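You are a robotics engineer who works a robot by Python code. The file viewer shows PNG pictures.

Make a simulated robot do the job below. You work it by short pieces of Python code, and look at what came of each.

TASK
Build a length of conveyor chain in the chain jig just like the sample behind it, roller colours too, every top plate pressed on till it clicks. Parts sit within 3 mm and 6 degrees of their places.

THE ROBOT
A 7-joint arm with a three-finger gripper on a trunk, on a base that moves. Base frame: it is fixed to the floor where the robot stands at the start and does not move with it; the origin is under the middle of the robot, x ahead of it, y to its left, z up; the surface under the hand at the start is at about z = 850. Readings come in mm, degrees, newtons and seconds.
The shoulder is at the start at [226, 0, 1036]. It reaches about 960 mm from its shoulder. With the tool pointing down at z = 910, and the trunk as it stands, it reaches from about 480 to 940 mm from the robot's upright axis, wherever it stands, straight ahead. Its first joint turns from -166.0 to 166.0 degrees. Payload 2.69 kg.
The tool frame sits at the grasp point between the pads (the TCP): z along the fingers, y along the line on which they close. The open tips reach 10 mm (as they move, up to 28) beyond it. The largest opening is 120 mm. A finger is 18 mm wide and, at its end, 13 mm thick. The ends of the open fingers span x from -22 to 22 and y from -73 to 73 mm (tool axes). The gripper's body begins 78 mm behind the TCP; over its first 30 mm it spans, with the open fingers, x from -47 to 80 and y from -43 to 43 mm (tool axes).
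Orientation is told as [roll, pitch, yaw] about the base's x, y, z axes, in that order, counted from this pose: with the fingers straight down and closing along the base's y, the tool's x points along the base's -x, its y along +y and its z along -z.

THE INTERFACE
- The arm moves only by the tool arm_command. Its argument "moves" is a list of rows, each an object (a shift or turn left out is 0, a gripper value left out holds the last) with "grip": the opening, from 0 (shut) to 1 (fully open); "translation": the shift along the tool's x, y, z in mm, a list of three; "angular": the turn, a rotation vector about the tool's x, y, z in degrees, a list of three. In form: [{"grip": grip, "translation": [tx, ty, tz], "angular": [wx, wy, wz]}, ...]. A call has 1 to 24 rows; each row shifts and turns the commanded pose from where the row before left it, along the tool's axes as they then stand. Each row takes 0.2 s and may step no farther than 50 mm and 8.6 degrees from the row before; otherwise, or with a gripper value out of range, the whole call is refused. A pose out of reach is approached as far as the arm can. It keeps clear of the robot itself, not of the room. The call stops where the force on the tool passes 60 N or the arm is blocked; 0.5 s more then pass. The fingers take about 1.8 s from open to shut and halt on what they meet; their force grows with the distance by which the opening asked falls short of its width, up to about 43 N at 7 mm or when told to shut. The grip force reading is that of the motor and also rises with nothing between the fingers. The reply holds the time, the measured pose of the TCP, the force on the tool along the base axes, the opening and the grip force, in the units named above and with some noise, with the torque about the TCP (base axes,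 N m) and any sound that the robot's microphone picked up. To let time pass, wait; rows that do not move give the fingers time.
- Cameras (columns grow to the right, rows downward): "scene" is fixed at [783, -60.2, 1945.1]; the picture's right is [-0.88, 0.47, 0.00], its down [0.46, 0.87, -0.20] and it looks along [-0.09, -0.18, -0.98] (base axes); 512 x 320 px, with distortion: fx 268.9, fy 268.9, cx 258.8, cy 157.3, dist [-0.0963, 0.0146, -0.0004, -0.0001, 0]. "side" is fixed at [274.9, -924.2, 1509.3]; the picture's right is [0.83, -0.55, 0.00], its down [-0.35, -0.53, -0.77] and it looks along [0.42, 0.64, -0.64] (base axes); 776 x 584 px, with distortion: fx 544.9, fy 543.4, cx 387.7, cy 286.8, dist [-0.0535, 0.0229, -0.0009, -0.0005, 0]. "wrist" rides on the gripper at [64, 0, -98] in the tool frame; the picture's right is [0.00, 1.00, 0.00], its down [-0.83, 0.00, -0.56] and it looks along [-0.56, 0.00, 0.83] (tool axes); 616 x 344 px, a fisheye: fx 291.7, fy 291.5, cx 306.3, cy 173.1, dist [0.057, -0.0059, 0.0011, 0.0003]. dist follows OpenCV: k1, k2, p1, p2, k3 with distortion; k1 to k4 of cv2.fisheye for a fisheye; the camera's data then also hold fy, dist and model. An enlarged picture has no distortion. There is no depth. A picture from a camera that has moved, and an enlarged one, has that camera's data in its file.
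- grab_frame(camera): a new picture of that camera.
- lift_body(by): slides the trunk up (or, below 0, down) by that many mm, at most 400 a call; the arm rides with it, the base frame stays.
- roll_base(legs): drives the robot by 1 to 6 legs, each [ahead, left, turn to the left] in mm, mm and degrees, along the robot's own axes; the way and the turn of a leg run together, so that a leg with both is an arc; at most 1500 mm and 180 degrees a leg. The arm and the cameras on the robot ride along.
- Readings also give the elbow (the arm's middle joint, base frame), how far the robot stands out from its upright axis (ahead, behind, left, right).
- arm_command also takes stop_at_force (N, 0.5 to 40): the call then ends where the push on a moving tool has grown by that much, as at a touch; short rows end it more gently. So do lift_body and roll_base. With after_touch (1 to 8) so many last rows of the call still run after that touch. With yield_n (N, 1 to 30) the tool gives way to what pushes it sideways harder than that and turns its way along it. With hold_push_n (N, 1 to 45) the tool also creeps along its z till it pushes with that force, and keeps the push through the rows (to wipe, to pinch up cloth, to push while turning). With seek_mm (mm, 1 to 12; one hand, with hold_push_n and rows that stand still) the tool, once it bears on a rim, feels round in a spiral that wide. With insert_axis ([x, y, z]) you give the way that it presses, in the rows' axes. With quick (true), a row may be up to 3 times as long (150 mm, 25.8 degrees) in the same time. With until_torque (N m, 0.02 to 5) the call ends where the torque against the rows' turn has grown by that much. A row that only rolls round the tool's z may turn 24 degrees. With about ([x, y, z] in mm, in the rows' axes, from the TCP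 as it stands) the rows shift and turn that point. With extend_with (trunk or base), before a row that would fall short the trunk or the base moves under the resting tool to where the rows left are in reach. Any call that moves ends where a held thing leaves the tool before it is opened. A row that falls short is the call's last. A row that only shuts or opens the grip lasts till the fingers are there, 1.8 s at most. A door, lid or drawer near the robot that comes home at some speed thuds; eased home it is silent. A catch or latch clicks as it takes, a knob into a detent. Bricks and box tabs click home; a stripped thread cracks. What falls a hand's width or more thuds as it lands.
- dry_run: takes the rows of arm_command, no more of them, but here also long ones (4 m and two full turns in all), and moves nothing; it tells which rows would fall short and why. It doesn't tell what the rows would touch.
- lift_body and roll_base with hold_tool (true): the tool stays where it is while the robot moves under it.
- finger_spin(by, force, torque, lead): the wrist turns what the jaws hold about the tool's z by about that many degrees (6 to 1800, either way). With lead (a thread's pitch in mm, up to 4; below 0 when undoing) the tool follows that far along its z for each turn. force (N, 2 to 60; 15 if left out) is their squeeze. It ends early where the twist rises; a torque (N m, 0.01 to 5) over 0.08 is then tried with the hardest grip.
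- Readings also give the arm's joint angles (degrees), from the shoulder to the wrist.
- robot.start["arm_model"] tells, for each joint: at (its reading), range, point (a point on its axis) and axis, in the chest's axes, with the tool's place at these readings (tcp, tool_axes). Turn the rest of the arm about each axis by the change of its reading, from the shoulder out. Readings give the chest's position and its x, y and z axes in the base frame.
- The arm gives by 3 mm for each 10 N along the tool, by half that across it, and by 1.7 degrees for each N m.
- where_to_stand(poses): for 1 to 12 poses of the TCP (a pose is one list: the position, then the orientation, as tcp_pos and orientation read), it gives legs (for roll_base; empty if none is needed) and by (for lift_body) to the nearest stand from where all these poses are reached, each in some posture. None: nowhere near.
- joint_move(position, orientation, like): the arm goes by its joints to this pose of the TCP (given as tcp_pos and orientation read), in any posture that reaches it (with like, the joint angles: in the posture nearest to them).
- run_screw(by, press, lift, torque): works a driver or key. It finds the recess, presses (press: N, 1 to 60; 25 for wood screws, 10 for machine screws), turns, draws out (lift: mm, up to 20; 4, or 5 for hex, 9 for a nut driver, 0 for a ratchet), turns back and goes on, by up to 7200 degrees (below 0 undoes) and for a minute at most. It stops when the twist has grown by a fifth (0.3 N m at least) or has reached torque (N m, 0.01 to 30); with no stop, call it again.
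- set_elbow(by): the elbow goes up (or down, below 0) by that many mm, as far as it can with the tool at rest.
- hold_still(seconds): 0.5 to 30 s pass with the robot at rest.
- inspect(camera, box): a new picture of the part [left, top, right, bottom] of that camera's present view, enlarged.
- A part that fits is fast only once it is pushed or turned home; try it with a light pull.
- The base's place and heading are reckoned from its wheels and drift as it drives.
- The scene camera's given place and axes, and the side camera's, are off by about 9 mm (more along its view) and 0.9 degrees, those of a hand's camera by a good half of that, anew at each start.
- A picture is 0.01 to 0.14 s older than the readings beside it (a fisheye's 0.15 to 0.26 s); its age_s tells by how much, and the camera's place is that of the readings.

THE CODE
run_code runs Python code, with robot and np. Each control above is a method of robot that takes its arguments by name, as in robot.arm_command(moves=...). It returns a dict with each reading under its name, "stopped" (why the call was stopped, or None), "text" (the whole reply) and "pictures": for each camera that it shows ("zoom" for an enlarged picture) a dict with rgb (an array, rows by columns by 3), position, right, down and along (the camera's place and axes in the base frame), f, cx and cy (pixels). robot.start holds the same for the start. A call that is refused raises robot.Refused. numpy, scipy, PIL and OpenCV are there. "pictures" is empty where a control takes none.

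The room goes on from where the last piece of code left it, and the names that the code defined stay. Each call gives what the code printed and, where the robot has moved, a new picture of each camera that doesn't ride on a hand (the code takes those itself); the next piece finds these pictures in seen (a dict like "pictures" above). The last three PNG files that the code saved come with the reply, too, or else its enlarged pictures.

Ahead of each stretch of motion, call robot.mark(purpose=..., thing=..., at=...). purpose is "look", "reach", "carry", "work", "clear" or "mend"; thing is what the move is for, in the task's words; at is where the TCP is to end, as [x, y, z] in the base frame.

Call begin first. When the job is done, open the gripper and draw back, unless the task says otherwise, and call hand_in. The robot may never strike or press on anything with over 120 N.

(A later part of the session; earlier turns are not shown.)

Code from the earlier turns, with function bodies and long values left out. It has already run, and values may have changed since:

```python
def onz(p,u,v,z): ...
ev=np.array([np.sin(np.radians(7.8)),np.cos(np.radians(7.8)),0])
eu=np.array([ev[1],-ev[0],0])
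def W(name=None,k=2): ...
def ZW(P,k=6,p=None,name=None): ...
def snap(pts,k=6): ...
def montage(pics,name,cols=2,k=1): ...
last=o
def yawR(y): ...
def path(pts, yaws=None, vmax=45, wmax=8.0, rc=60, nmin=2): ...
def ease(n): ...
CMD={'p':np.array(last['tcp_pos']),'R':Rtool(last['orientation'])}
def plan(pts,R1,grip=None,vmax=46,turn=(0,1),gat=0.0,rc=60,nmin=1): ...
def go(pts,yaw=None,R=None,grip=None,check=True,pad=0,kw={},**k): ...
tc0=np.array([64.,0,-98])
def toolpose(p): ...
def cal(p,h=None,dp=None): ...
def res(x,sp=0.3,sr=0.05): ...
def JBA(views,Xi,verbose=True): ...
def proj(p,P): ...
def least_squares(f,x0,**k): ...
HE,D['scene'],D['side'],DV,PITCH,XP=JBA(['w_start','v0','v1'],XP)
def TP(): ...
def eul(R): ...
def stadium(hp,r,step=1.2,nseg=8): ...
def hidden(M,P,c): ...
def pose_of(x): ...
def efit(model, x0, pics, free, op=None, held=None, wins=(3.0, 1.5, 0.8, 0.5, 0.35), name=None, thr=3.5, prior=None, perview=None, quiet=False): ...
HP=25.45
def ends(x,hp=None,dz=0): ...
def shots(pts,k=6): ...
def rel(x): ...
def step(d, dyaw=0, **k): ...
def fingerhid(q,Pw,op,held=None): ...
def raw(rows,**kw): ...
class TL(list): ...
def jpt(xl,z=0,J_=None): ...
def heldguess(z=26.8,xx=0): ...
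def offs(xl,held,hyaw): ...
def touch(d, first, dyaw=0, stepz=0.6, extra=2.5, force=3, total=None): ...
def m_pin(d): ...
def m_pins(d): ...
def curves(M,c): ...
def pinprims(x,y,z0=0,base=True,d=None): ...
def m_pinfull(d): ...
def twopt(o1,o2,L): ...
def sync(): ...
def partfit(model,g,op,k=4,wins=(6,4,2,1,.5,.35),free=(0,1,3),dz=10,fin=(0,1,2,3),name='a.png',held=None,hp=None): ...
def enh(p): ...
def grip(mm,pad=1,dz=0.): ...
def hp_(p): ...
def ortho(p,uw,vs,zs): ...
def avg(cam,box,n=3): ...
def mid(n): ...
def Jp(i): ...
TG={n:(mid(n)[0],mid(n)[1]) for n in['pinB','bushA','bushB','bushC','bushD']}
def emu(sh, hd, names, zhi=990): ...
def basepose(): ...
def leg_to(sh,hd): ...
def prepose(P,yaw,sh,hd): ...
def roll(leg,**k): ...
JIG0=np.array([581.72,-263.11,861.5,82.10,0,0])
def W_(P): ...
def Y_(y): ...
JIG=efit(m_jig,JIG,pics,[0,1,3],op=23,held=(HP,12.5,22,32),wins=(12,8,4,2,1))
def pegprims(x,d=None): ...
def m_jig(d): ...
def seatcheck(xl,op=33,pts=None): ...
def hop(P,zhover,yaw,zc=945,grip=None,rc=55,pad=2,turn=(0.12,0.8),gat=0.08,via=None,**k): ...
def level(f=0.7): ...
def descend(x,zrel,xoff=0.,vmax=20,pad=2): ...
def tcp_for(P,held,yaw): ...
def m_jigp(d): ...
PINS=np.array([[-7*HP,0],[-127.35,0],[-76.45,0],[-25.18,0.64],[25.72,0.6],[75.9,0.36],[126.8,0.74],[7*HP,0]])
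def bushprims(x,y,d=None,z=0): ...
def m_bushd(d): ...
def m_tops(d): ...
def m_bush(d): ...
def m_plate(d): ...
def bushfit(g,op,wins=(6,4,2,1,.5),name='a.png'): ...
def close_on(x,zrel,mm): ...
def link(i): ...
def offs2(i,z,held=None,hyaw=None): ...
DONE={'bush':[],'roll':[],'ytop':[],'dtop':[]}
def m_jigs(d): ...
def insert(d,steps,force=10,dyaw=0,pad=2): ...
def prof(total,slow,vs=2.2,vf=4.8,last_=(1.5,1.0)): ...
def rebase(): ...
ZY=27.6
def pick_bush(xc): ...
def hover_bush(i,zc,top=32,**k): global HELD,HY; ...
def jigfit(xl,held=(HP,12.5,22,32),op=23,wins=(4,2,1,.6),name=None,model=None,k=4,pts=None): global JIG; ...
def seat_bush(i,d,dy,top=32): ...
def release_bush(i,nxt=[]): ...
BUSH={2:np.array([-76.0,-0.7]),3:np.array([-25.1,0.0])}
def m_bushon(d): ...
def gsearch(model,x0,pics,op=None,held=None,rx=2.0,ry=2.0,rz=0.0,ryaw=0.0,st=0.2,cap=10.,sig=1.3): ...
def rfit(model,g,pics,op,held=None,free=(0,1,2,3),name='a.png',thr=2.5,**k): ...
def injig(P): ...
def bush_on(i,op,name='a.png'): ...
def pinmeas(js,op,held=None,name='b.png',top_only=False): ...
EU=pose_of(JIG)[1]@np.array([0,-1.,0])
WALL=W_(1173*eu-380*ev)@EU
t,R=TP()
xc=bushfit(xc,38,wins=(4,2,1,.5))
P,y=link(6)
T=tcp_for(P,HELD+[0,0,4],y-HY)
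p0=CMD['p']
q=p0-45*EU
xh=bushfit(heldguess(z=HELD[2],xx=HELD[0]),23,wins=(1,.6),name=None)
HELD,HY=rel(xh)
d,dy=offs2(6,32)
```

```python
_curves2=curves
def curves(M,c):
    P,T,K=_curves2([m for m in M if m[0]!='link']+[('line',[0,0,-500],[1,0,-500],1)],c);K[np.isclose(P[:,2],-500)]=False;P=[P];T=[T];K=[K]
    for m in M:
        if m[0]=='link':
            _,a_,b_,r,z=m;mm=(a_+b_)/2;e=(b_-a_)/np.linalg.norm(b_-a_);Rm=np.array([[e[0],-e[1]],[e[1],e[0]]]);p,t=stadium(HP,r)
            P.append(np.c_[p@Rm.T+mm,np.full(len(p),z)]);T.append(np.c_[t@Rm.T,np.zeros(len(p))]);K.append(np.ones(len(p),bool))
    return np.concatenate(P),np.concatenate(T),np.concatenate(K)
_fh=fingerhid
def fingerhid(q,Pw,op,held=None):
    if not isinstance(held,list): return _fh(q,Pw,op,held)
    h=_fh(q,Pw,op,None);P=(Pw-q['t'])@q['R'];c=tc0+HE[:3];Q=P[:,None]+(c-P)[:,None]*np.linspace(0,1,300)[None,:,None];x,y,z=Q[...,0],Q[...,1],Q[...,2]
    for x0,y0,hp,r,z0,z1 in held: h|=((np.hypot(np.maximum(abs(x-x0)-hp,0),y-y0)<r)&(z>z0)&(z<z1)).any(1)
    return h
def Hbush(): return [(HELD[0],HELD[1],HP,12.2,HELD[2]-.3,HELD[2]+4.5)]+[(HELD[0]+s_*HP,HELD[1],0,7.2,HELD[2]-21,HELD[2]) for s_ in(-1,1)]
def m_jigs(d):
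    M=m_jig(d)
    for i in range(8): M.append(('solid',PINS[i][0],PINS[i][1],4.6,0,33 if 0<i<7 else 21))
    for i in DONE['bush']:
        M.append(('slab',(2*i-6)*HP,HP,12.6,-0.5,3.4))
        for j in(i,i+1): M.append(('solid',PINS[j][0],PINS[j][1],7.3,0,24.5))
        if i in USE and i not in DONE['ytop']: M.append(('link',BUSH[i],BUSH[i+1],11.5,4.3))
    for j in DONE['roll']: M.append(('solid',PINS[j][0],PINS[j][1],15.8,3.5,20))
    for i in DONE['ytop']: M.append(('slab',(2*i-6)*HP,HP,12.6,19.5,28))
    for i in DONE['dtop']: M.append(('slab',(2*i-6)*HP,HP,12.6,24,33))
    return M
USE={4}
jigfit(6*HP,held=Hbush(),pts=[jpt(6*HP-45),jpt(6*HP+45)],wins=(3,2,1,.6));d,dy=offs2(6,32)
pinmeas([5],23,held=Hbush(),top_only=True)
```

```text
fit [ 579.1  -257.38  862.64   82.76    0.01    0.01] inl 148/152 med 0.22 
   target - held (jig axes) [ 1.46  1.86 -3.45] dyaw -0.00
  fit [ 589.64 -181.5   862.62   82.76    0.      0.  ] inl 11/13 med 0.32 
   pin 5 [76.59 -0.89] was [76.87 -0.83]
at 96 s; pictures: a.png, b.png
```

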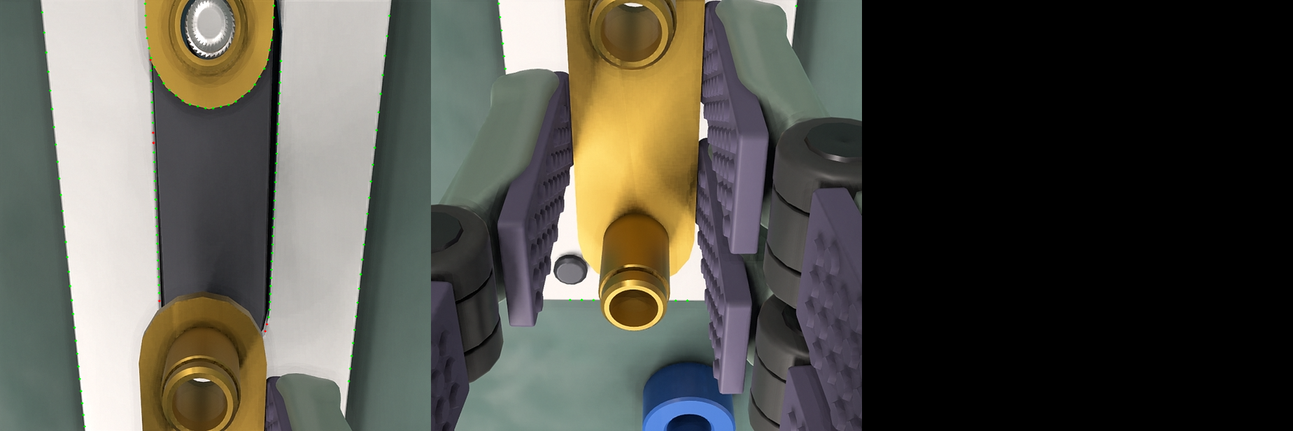

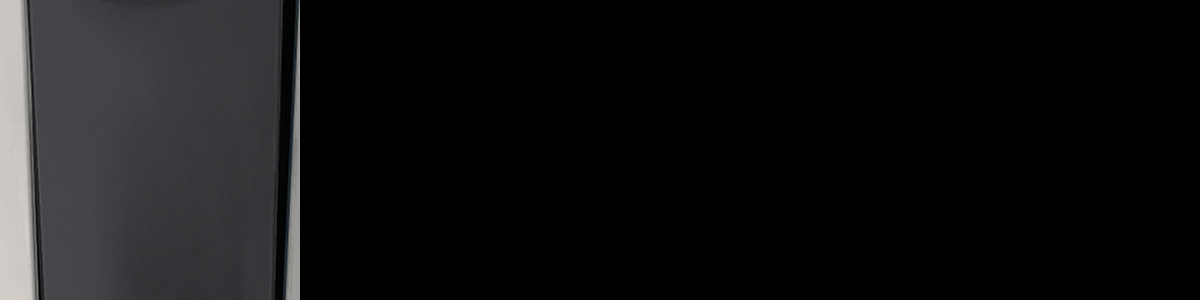

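```python
def seat_bush(i,d,dy,top=32,pts=None):
    xl=(2*i-6)*HP
    step(d*[.8,.8,1]+[0,0,1.2],dy*0.7,vmax=6,pad=3)
    jigfit(xl,held=Hbush(),wins=(2,1,.6),pts=pts);d,dy=offs2(i,top)
    assert np.hypot(*d[:2])<1.8
    insert(d*0.8,prof(-d[2]+top-0.4,-d[2]+9+(8 if i in(0,6) else 0),vs=2.2 if i not in(0,6) else 2.6))
    jigfit(xl,held=Hbush(),wins=(2,1,.6),pts=pts);d,dy=offs2(i,0)
    assert d[2]>-3
    robot.mark(purpose='clear',thing='bush plate',at=[float(v) for v in CMD['p']])
    grip(36,pad=2);DONE['bush'].append(i)
    jigfit(xl,held=None,op=36,wins=(2,1,.6),pts=pts,name='c.png');bush_on(i,36,name='b.png');USE.add(i)
seat_bush(6,d,dy,pts=[jpt(6*HP-45),jpt(6*HP+45)])
```

```text
t 96.8 tcp [598.1, -108.0, 926.2] ori [0.0, 0.1, 82.9] F [1.2, 0.6, -0.3] T [0.04, 0.0, -0.06] open 23.2 gf 21.1 stop None
    mean force: [-0.38, -0.1, -1.03] | joint angles: [-95.9, 100.1, 78.6, 107.9, 76.7, 97.6, 103.1] | joints allow a turn about the tool's z of: [70.0, -130.0]
    rows 4 meas-cmd [-0.82 -1.65 -1.39] cam in tool [ 64.65  -0.17 -98.89]
  fit [ 579.73 -258.48  862.31   82.78    0.01   -0.01] inl 144/145 med 0.23 
   target - held (jig axes) [ 0.69 -0.44 -2.16] dyaw -0.04
t 100.0 tcp [597.9, -106.6, 893.3] ori [0.1, 0.2, 82.9] F [-3.6, -4.8, 0.7] T [-0.01, 0.06, 0.07] open 23.2 gf 21.4 stop None
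    mean force: [-3.62, -5.36, 1.23] | joint angles: [-96.0, 97.8, 81.8, 109.1, 79.8, 95.3, 102.7] | joints allow a turn about the tool's z of: [70.0, -180.0]
  fit [ 579.89 -256.68  861.72   82.82    0.     -0.01] inl 132/135 med 0.14 
   target - held (jig axes) [ 0.13  0.13 -1.27] dyaw -0.05
t 102.1 tcp [599.0, -107.0, 895.0] ori [0.0, 0.1, 82.9] F [-0.8, 0.0, -0.6] T [0.03, 0.01, -0.01] open 35.7 gf 0.1 stop None
    mean force: [-0.33, -0.1, -0.09] | joint angles: [-96.0, 97.9, 81.6, 109.1, 79.7, 95.3, 102.8] | joints allow a turn about the tool's z of: [70.0, -170.0]
  fit [ 579.29 -258.16  863.7    82.68    0.     -0.  ] inl 122/130 med 0.14 
  fit [ 598.86 -106.72  868.1    82.68    0.      0.  ] inl 227/250 med 0.15 
   bushes in jig axes [array([127.25,  -0.1 ,   4.4 ]), array([178.15,  -0.1 ,   4.4 ])]
at 102 s; pictures: scene, side, a.png, c.png, b.png
```

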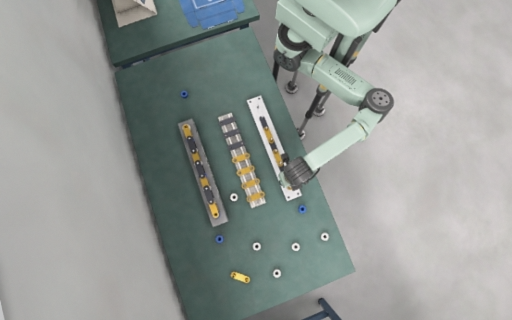

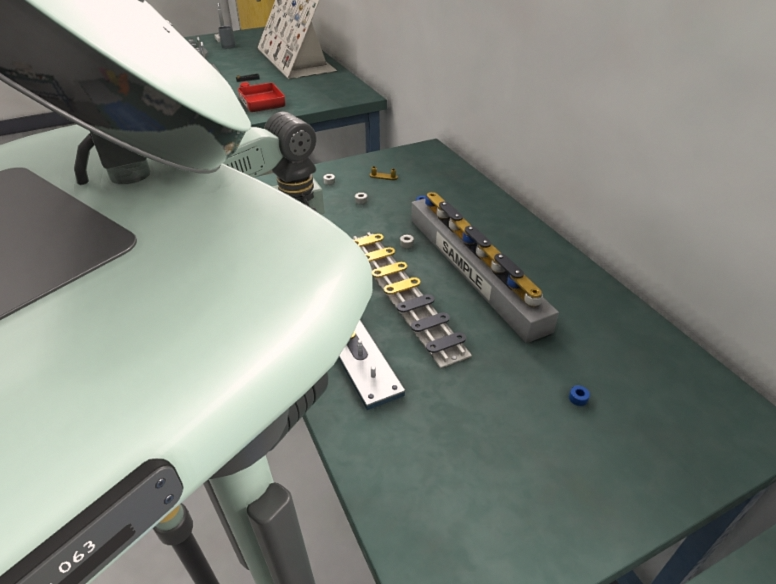

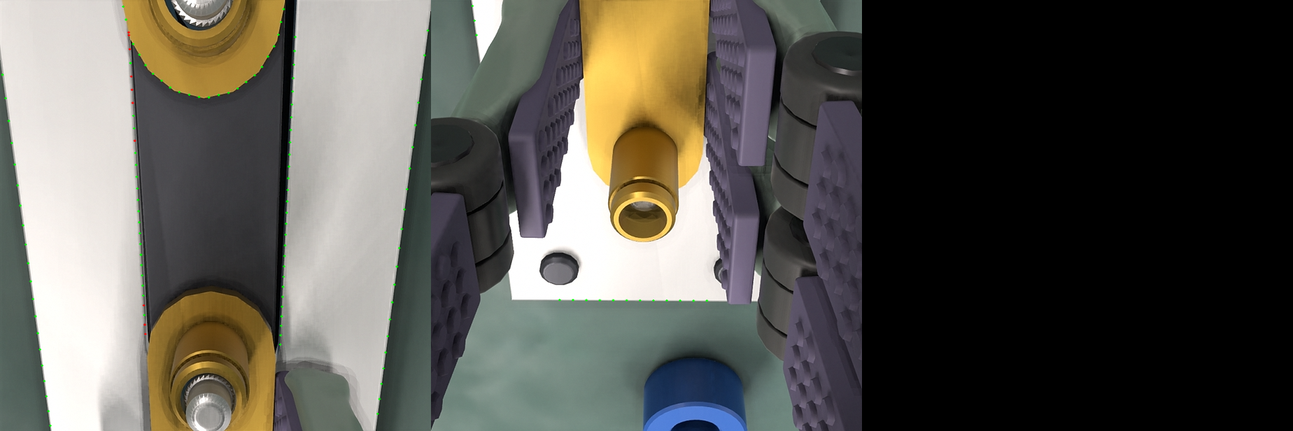

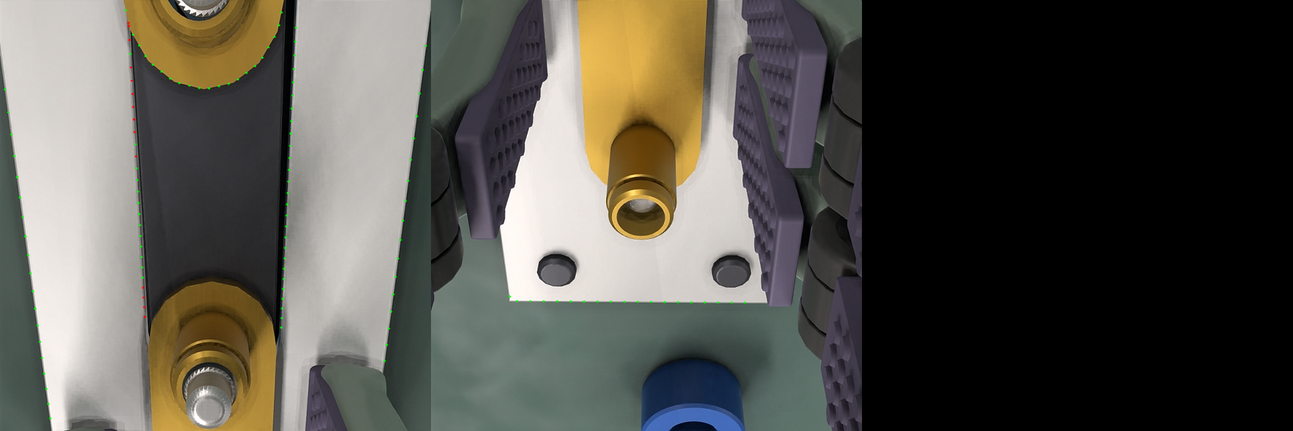

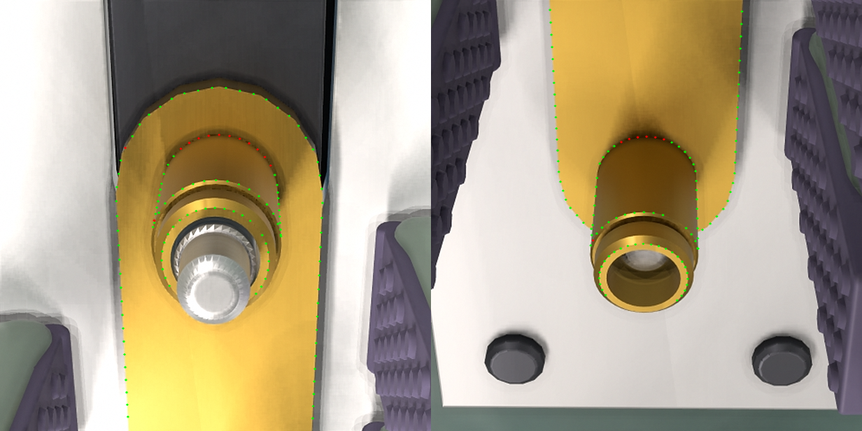

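```python
PINS[6]=[127.5,-0.1]
P=W_(XP['blueA']);YJ=82.8
robot.mark(purpose='reach',thing='blue roller',at=[float(P[0]),float(P[1]),882.])
hop(P,908,YJ,zc=965,grip=46,pad=3,via=[[740,-480]])
rp=shots([P+[0,0,-5]]);W('b.png');montage(rp,'a.png')
```

```text
t 106.2 tcp [803.6, -638.3, 908.4] ori [0.1, 0.1, 82.9] F [-0.2, 0.7, 0.3] T [-0.01, 0.01, -0.01] open 45.5 gf 0.1 stop None
    mean force: [0.2, -0.16, -0.45] | joint angles: [-21.5, 105.5, 84.1, 111.2, 73.4, 89.8, 26.4] | joints allow a turn about the tool's z of: [140.0, -200.0]
    rows 20 meas-cmd [-0.41  0.45  0.4 ] cam in tool [ 65.35   0.82 -98.48]
at 106 s; pictures: scene, side, b.png, a.png
```

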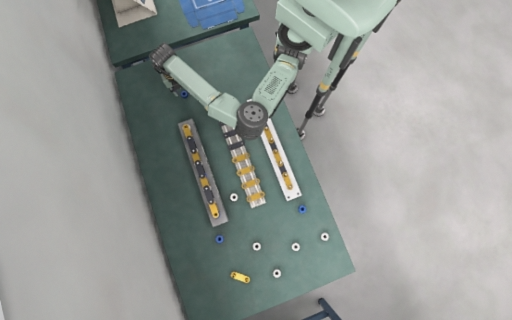

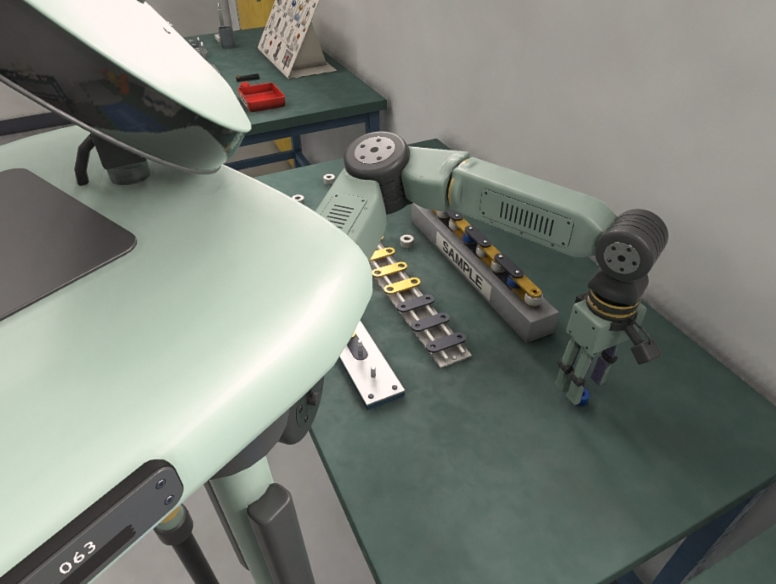

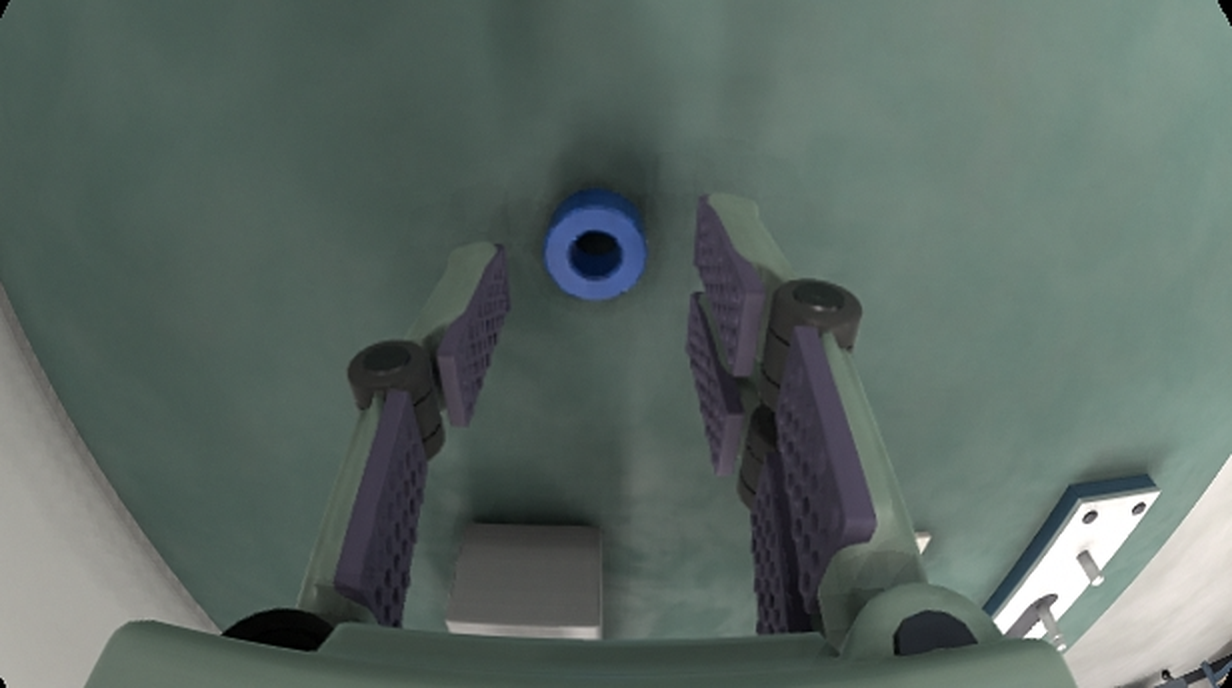

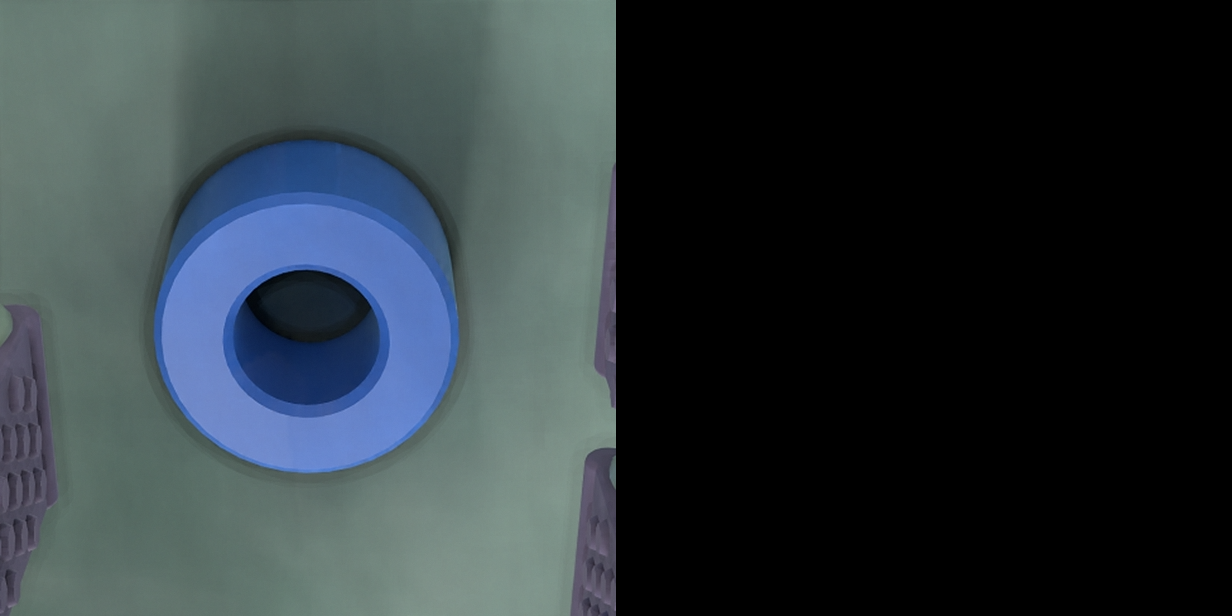

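```python
RDm=(13.9,14.6,8.0,7.1,15.0)
def m_roll(d):
    r1,ro,r2,ri,h=d if len(d) else RDm
    return [('circ',0,0,r1,0,'all'),('circ',0,0,ro,-(ro-r1),'all'),('circ',0,0,r2,0,'all'),('circ',0,0,ri,-(r2-ri),'all'),('circ',0,0,ro,-h+(ro-r1),'near')]
c0=onz(rp[0],306,340,863.0)
xr=efit(m_roll,[c0[0],c0[1],863.0,YJ,0,0]+list(RDm),rp,[0,1,6,7,8,9,10],op=46,wins=(.4,.3,.25,.2),thr=2,name='a.png')
print(rel(xr)[0])
```

```text
fit [ 804.72 -637.12  863.     82.8     0.      0.     13.63   14.44    7.87    6.96   15.85] inl 157/160 med 0.09 
[-2.55 -1.76 45.97]
at 106 s; pictures: a.png
```

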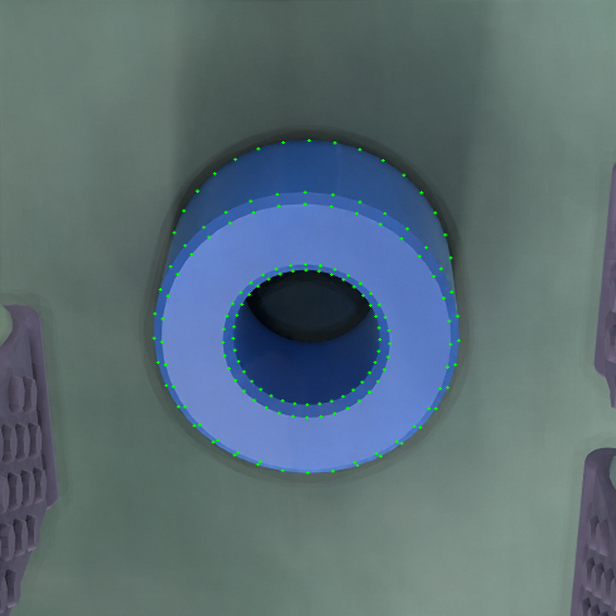

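```python
RDm=(13.69,14.5,7.9,7.0,15.8);RH=15.6
def rollfit(P,op,r=6.,rz=2.4,name='a.png',held=None):
    t,R=TP();g=[P[0],P[1],P[2],eul(R)[2],0,0];pics=shots([np.array(P)-[0,0,4]],k=5 if r>3 else 6)
    if r>3: g=gsearch(m_roll,g,pics,op,rx=r,ry=r,st=0.3)
    x=rfit(m_roll,g,pics,op,free=(0,1,2),rx=1.6,ry=1.0,rz=rz,name=name,thr=1.5);print('   rel',rel(x)[0]);assert efit.q>0.6
    return x
def pick_roll(xr):
    descend(xr,18.3,xoff=-2,pad=0)
    raw([{'grip':24.5/120},{'grip':24.5/120},{'translation':[0,0,0]},{'translation':[0,0,0]}])
    t,R=TP();x=rollfit(t+R@[-2,-.2,18.3],28,r=4,name='b.png');assert 27<last['opening']<30
    return rel(x)[0]
xr=rollfit(xr[:3],46,r=2)
HR=pick_roll(xr)
```

```text
fit [ 804.8  -636.82  862.26   83.01    0.      0.  ] inl 157/160 med 0.12 
   rel [-2.85 -1.8  46.71]
t 107.0 tcp [805.7, -637.2, 880.3] ori [0.1, 0.1, 82.9] F [-0.2, 0.6, -0.6] T [-0.01, -0.03, -0.01] open 45.5 gf 0.0 stop None
    joint angles: [-21.4, 103.6, 87.0, 111.8, 76.2, 87.7, 26.3] | joints allow a turn about the tool's z of: [140.0, -200.0]
    rows 2 meas-cmd [-0.2   0.94  0.71] cam in tool [ 64.55   0.02 -99.19]
t 108.6 tcp [805.2, -637.0, 880.4] ori [0.1, 0.1, 82.9] F [-0.2, 0.6, -0.5] T [0.01, -0.01, -0.01] open 27.7 gf 16.4 stop None
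    mean force: [-0.11, 0.02, -0.21] | joint angles: [-21.5, 103.6, 87.0, 111.9, 76.2, 87.7, 26.3] | joints allow a turn about the tool's z of: [140.0, -200.0]
  fit [ 805.02 -636.67  862.74   83.03    0.      0.  ] inl 136/142 med 0.12 
   rel [-0.92  0.1  18.88]
at 109 s; pictures: scene, side, a.png, b.png
```

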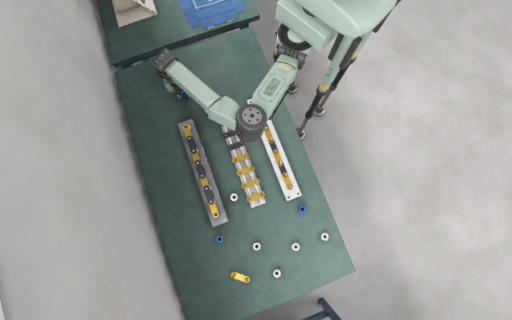

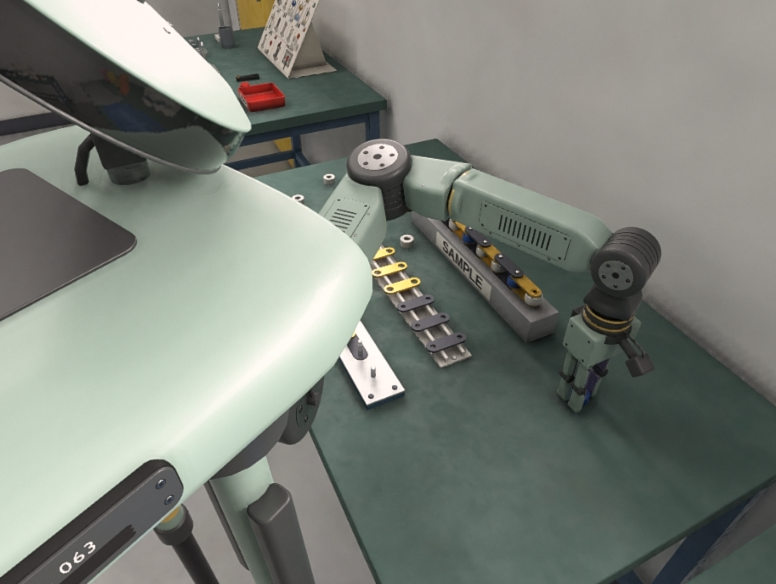

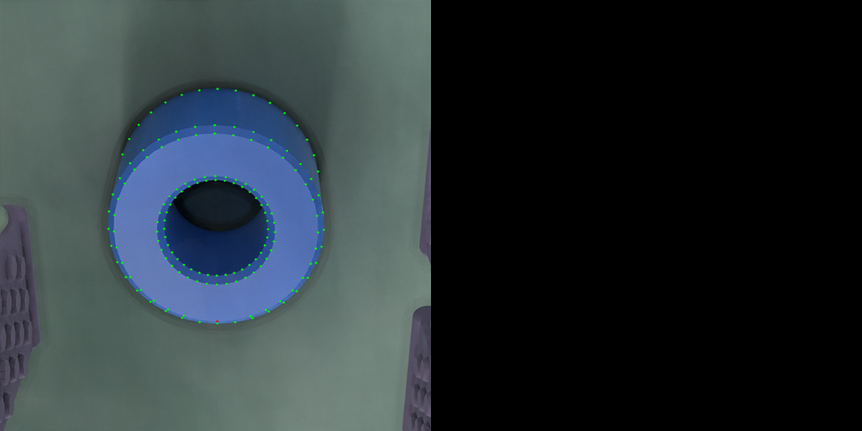

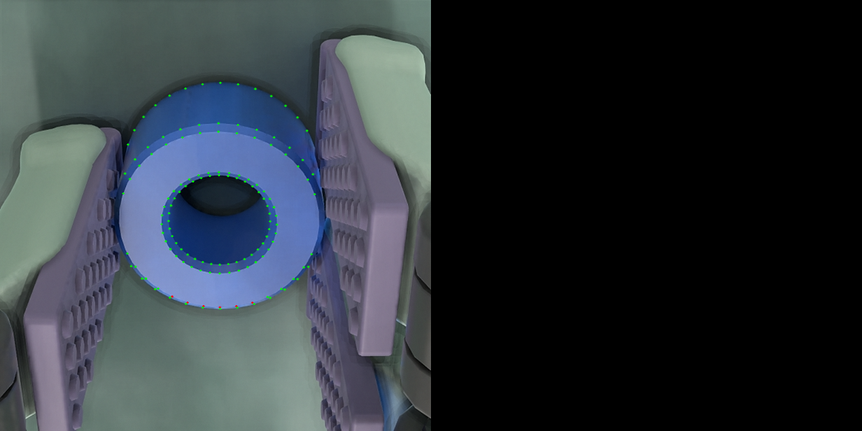

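```python
def Hroll(): return [(HR[0],HR[1],0,15.2,HR[2]-.3,HR[2]+16)]
def bpt(j,z=0): t,R=pose_of(JIG);return t+R@[BUSH[j][0],BUSH[j][1],z]
def jpts(xl): return [jpt(xl-45),jpt(min(xl+50,215))]+([jpt(xl+130)] if xl<110 else [])
def offs3(j,z):
    t,R=TP();d=bpt(j,z)-(t+R@(HR+[0,0,RH]));print('   target - held (jig axes)',pose_of(JIG)[1].T@d);return d
def hover_roll(j,zc=965,**k):
    global HR
    T=tcp_for(bpt(j,36.5 if 0<j<7 else 30),HR+[0,0,RH],YJ)
    hop(T,T[2],YJ,zc=zc,pad=3,**k)
    jigfit(BUSH[j][0],held=Hroll(),op=28,pts=jpts(BUSH[j][0]),wins=(5,3,2,1,.6))
    t,R=TP();x=rollfit(t+R@HR,28,r=2,rz=0.8,name=None);HR=rel(x)[0]
    return offs3(j,4.3)
robot.mark(purpose='carry',thing='blue roller',at=[float(v) for v in bpt(4,38.8)])
d=hover_roll(4,via=[[740,-480]]);W('b.png')
```

```text
t 112.1 tcp [584.7, -233.8, 934.4] ori [0.1, 0.1, 82.9] F [0.0, 0.0, -0.3] T [-0.01, 0.0, -0.01] open 27.7 gf 16.9 stop None
    mean force: [-0.19, 0.16, -0.46] | joint angles: [-99.0, 101.0, 72.0, 128.6, 70.0, 96.9, 84.3] | joints allow a turn about the tool's z of: [90.0, -70.0]
    rows 17 meas-cmd [ 1.18 -0.3  -0.27] cam in tool [ 65.42   0.61 -97.09]
  fit [ 578.79 -258.63  861.19   82.78   -0.      0.01] inl 514/514 med 0.15 
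  fit [ 583.69 -234.17  914.57   83.03    0.      0.  ] inl 133/142 med 0.16 
   rel [-0.96  0.09 18.92]
   target - held (jig axes) [  1.07   0.8  -33.49]
at 112 s; pictures: scene, side, a.png, b.png
```

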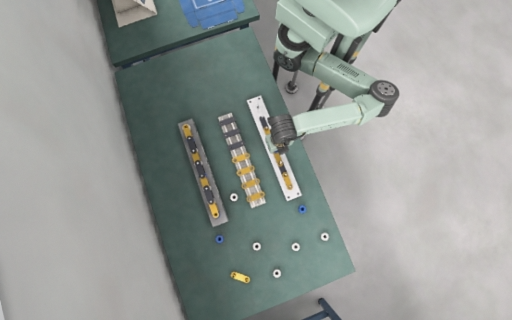

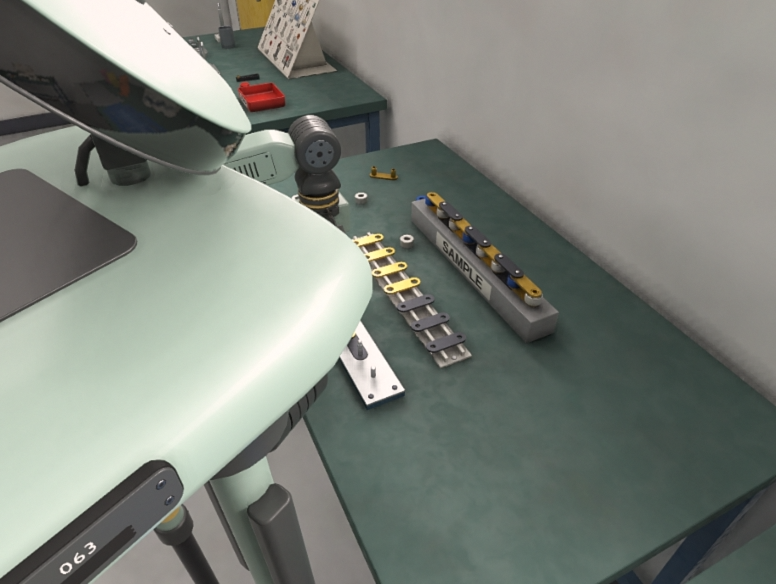

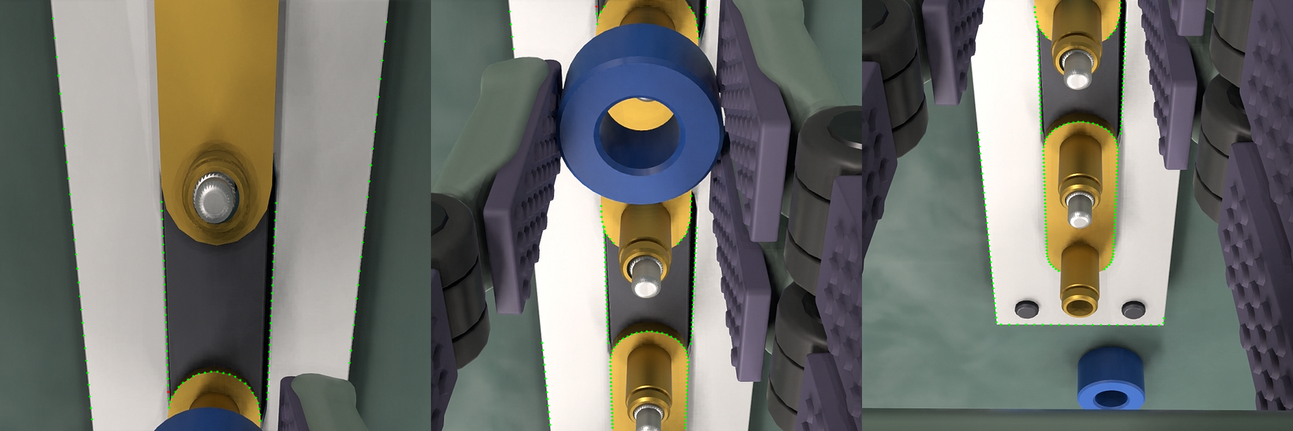

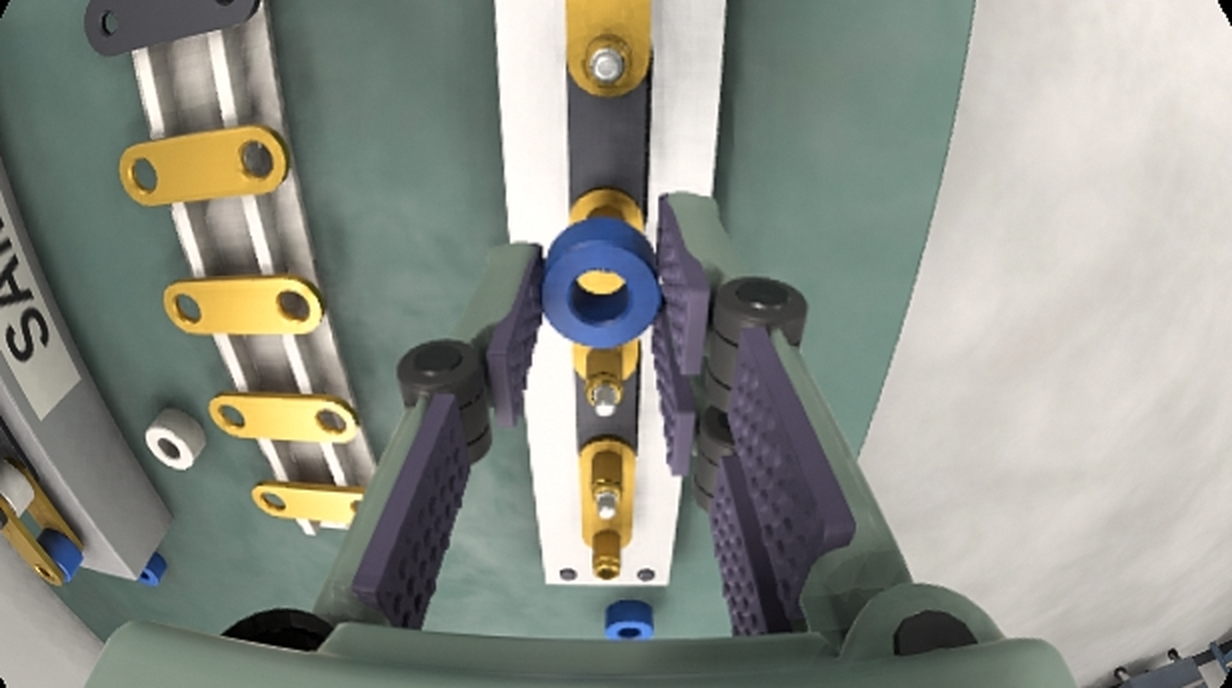

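```python
def seat_roll(j,d):
    tot=-d[2]-0.5;a_=max(tot-21.5,2.)
    n=int(np.ceil(a_/4.8));steps=[a_/n]*n+[2.6,2.6]+[(tot-a_-5.2-2)/3]*3+[2.0]
    insert(d*0.8,steps,force=10,pad=2)
    xl=BUSH[j][0];jigfit(xl,held=Hroll(),op=28,pts=jpts(xl),wins=(2,1,.6));d=offs3(j,4.3)
    assert d[2]>-3
    robot.mark(purpose='clear',thing='roller',at=[float(v) for v in CMD['p']])
    grip(44,pad=1);DONE['roll'].append(j)
    jigfit(xl,held=None,op=44,pts=jpts(xl),wins=(2,1,.6));x=rollfit(bpt(j,4.3+RH),44,r=2,rz=1.6,name='b.png');print('   roller top in jig axes',injig(x),'bush',BUSH[j])
seat_roll(4,d)
```

```text
t 114.5 tcp [583.5, -232.7, 901.2] ori [0.1, 0.1, 82.9] F [-0.3, 0.5, 0.3] T [0.0, 0.02, -0.03] open 27.7 gf 16.9 stop None
    mean force: [0.37, -0.23, -0.45] | joint angles: [-99.3, 98.7, 76.2, 130.4, 74.4, 94.7, 84.1] | joints allow a turn about the tool's z of: [90.0, -100.0]
  fit [ 577.83 -257.79  862.68   82.74   -0.02   -0.02] inl 426/436 med 0.21 
   target - held (jig axes) [-0.59 -0.29 -0.75]
t 115.5 tcp [583.5, -232.6, 901.2] ori [0.1, 0.1, 82.9] F [0.0, 0.1, 0.5] T [0.01, 0.01, 0.02] open 44.5 gf 0.1 stop None
    mean force: [0.05, 0.32, -0.08] | joint angles: [-99.3, 98.7, 76.2, 130.4, 74.4, 94.7, 84.1] | joints allow a turn about the tool's z of: [90.0, -100.0]
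  fit [ 577.96 -257.8   862.6    82.73   -0.01   -0.01] inl 522/527 med 0.17 
  fit [ 582.01 -231.7   880.73   83.01    0.      0.  ] inl 137/160 med 0.17 
   rel [-0.85  0.01 21.52]
   roller top in jig axes [26.41 -0.72 18.12] bush [25.92 -0.95]
at 116 s; pictures: scene, side, a.png, b.png
```

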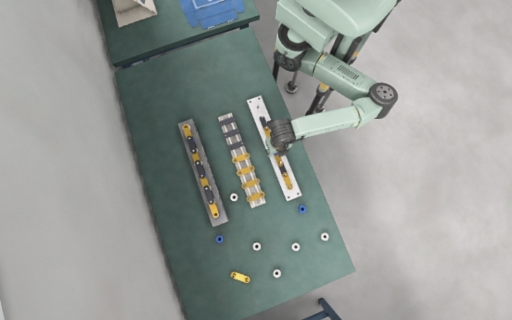

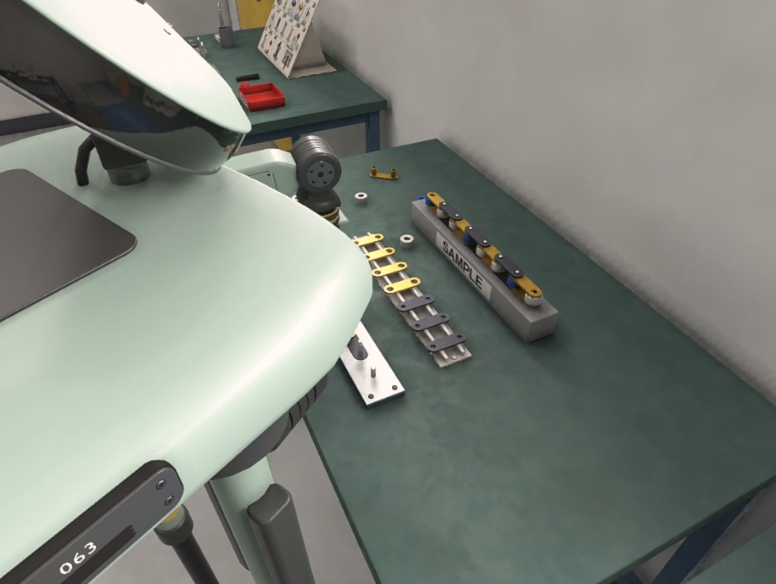

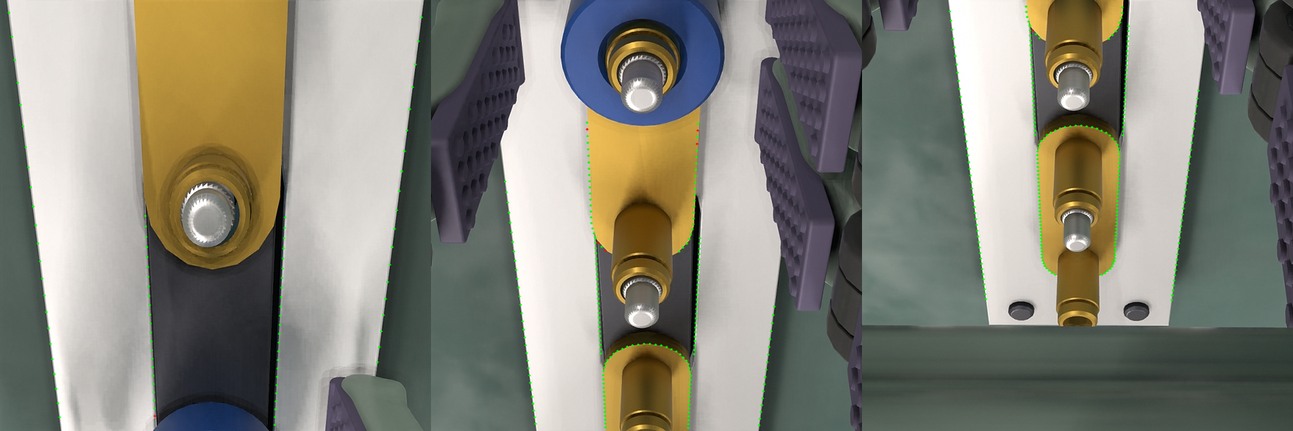

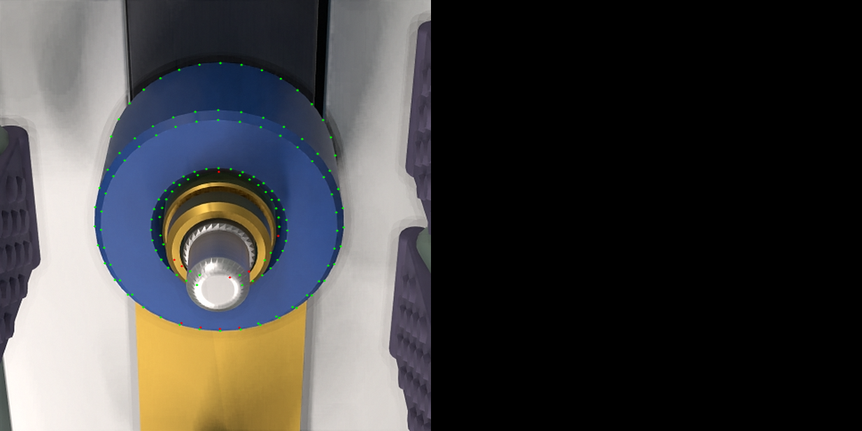

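```python
RDm=(13.57,14.37,7.83,6.94,15.66);RH=14.9
SH3=np.array([292,-62.]);hd=basepose()[2]
TG['bushD']=(W_(mid('bushD')[0]),132.7)
emu(SH3,hd,['J0','L0','L3','J7','bushD','w1','blueB','w2','w3','blueC','rackD','rackY'])
leg,c_=leg_to(SH3,hd);P=TG['bushD'][0];pp,yy=prepose(P,132.7,SH3,hd);print(leg,pp,pp@EU[:2])
robot.mark(purpose='reach',thing='fourth bush plate',at=[float(P[0]),float(P[1]),878.])
p0=CMD['p'];go([[p0[0],p0[1],992],[pp[0],pp[1],992]],yaw=yy,turn=(0.15,0.95),grip=38,gat=0.15,rc=60)
Rk=CMD['R'];roll(leg)
go([[CMD['p'][0],CMD['p'][1],CMD['p'][2]]],pad=1) if False else None
W('b.png')
```

```text
('J0', 460, 'ok')
   ('L0', 442, 'ok')
   ('L3', 351, 'ok')
   ('J7', 313, 'ok')
   ('bushD', 666, 'ok')
   ('w1', 357, 'ok')
   ('blueB', 323, 'ok')
   ('w2', 448, 'ok')
   ('w3', 570, 'ok')
   ('blueC', 649, 'ok')
   ('rackD', 558, 'ok')
   ('rackY', 454, 'ok')
[78.19333626761552, 450.7512553175836, 0.0] [1007.33 -323.94] 1040.168107375298
t 118.5 tcp [1005.3, -324.7, 988.2] ori [0.1, -0.3, 132.7] F [0.8, 0.0, -0.3] T [0.01, 0.0, -0.02] open 38.4 gf 0.0 stop None
    joint angles: [-20.4, 109.2, 95.0, 45.9, 72.8, 100.2, 40.9] | joints allow a turn about the tool's z of: [130.0, -220.0]
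    rows 13 meas-cmd [-2.03 -0.76 -3.8 ] cam in tool [ 64.14  -0.59 -98.24]
t 122.4 tcp [919.9, 137.1, 989.1] ori [0.0, -0.2, 132.9] F [0.9, -0.2, 0.0] T [-0.03, 0.01, -0.01] open 38.4 gf 0.1 stop None
    joint angles: [-20.6, 109.3, 94.9, 46.1, 72.8, 100.0, 40.8]
[73.6, -129.9, 19.6] [567.2, 138.7, 1155.8]
at 122 s; pictures: scene, side, b.png
```

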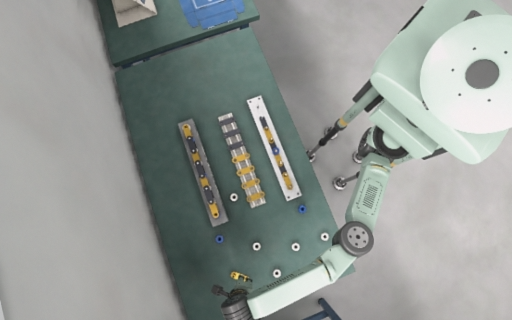

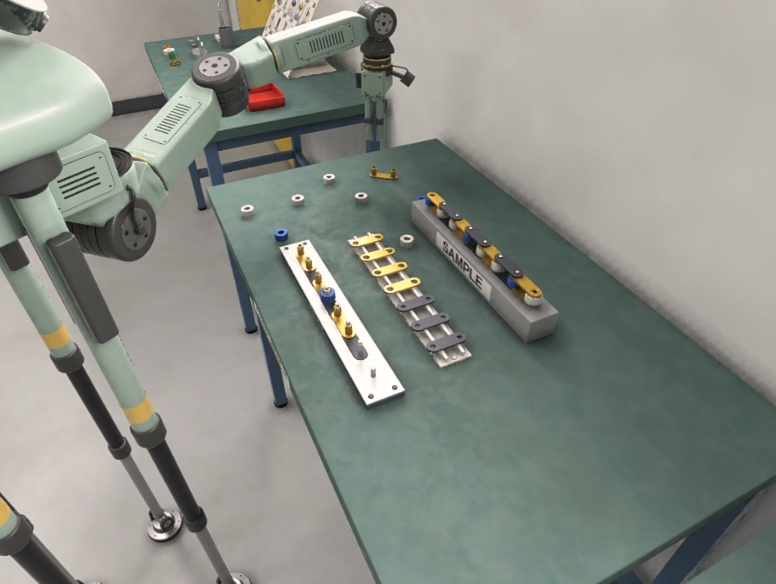

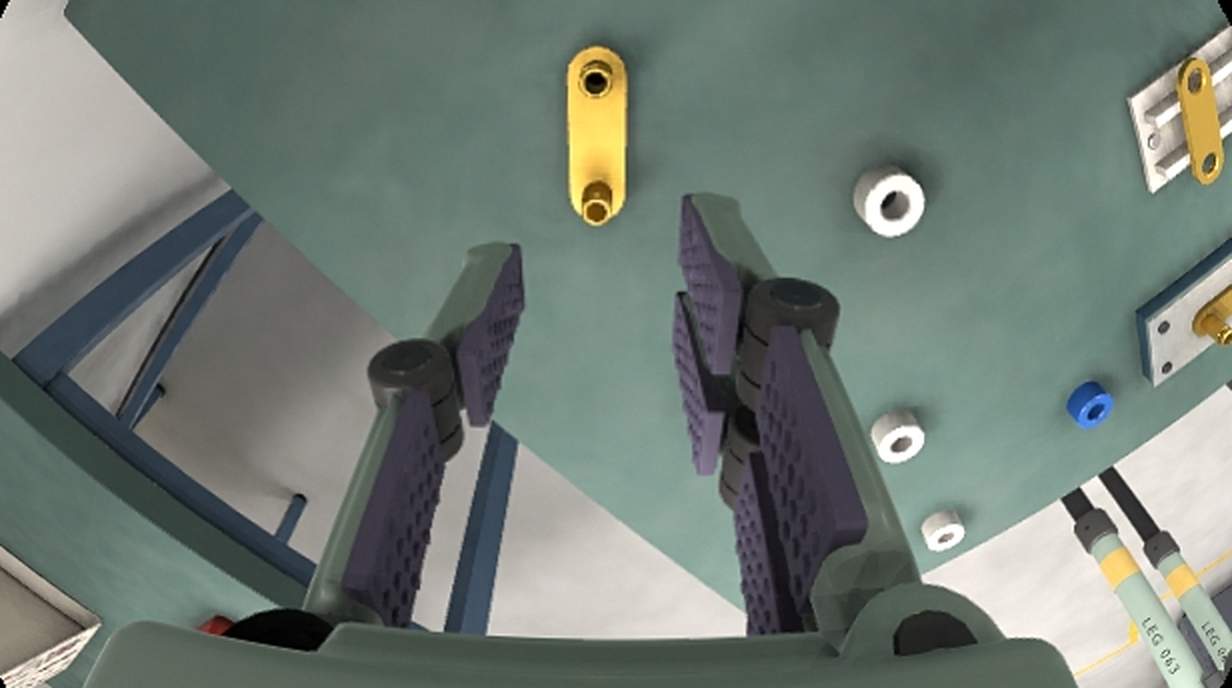

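```python
wq=cal(W())
obs={'w4':(893,204,863),'w2':(901,441,863),'w1':(944,534,863),'blueB':(1092,409,863),'screwD':(1163,328,863.5),'screwC':(1167,368,863.5),'bushD1':(595,83,872.5),'bushD0':(596,211,872.5)}
A_=np.array([XP[k][:2] for k in obs]);B_=np.array([onz(wq,(u-.5)/2,(v-.5)/2,z)[:2] for u,v,z in obs.values()])
a0,b0=A_.mean(0),B_.mean(0);Hm=(A_-a0).T@(B_-b0);th=np.arctan2(Hm[0,1]-Hm[1,0],Hm[0,0]+Hm[1,1]);R2=np.array([[np.cos(th),-np.sin(th)],[np.sin(th),np.cos(th)]])
print(np.degrees(th),(A_-a0)@R2.T+b0-B_)
JIG=np.r_[R2@(JIG0[:2]-a0)+b0,862,JIG0[3]+np.degrees(th),0,0];print(JIG)
P,y=mid('bushD');P=W_(P);y=Y_(y)+180
xc=bushfit([P[0],P[1],852,y,0,0],38)
```

```text
1.039758477691592 [[ 1.07  1.25]
 [-0.69  1.55]
 [-3.19  0.31]
 [-2.77 -1.18]
 [ 0.65 -0.55]
 [ 1.43  0.37]
 [ 1.94 -1.25]
 [ 1.55 -0.5 ]]
[ 581.38 -255.89  862.     83.14    0.      0.  ]
  fit [929.49 132.82 851.51 133.45   0.     0.  ] inl 358/376 med 0.14 
   rel (array([  8.75,  -3.48, 137.56]), np.float64(0.051905236380832775))
at 122 s; pictures: a.png
```

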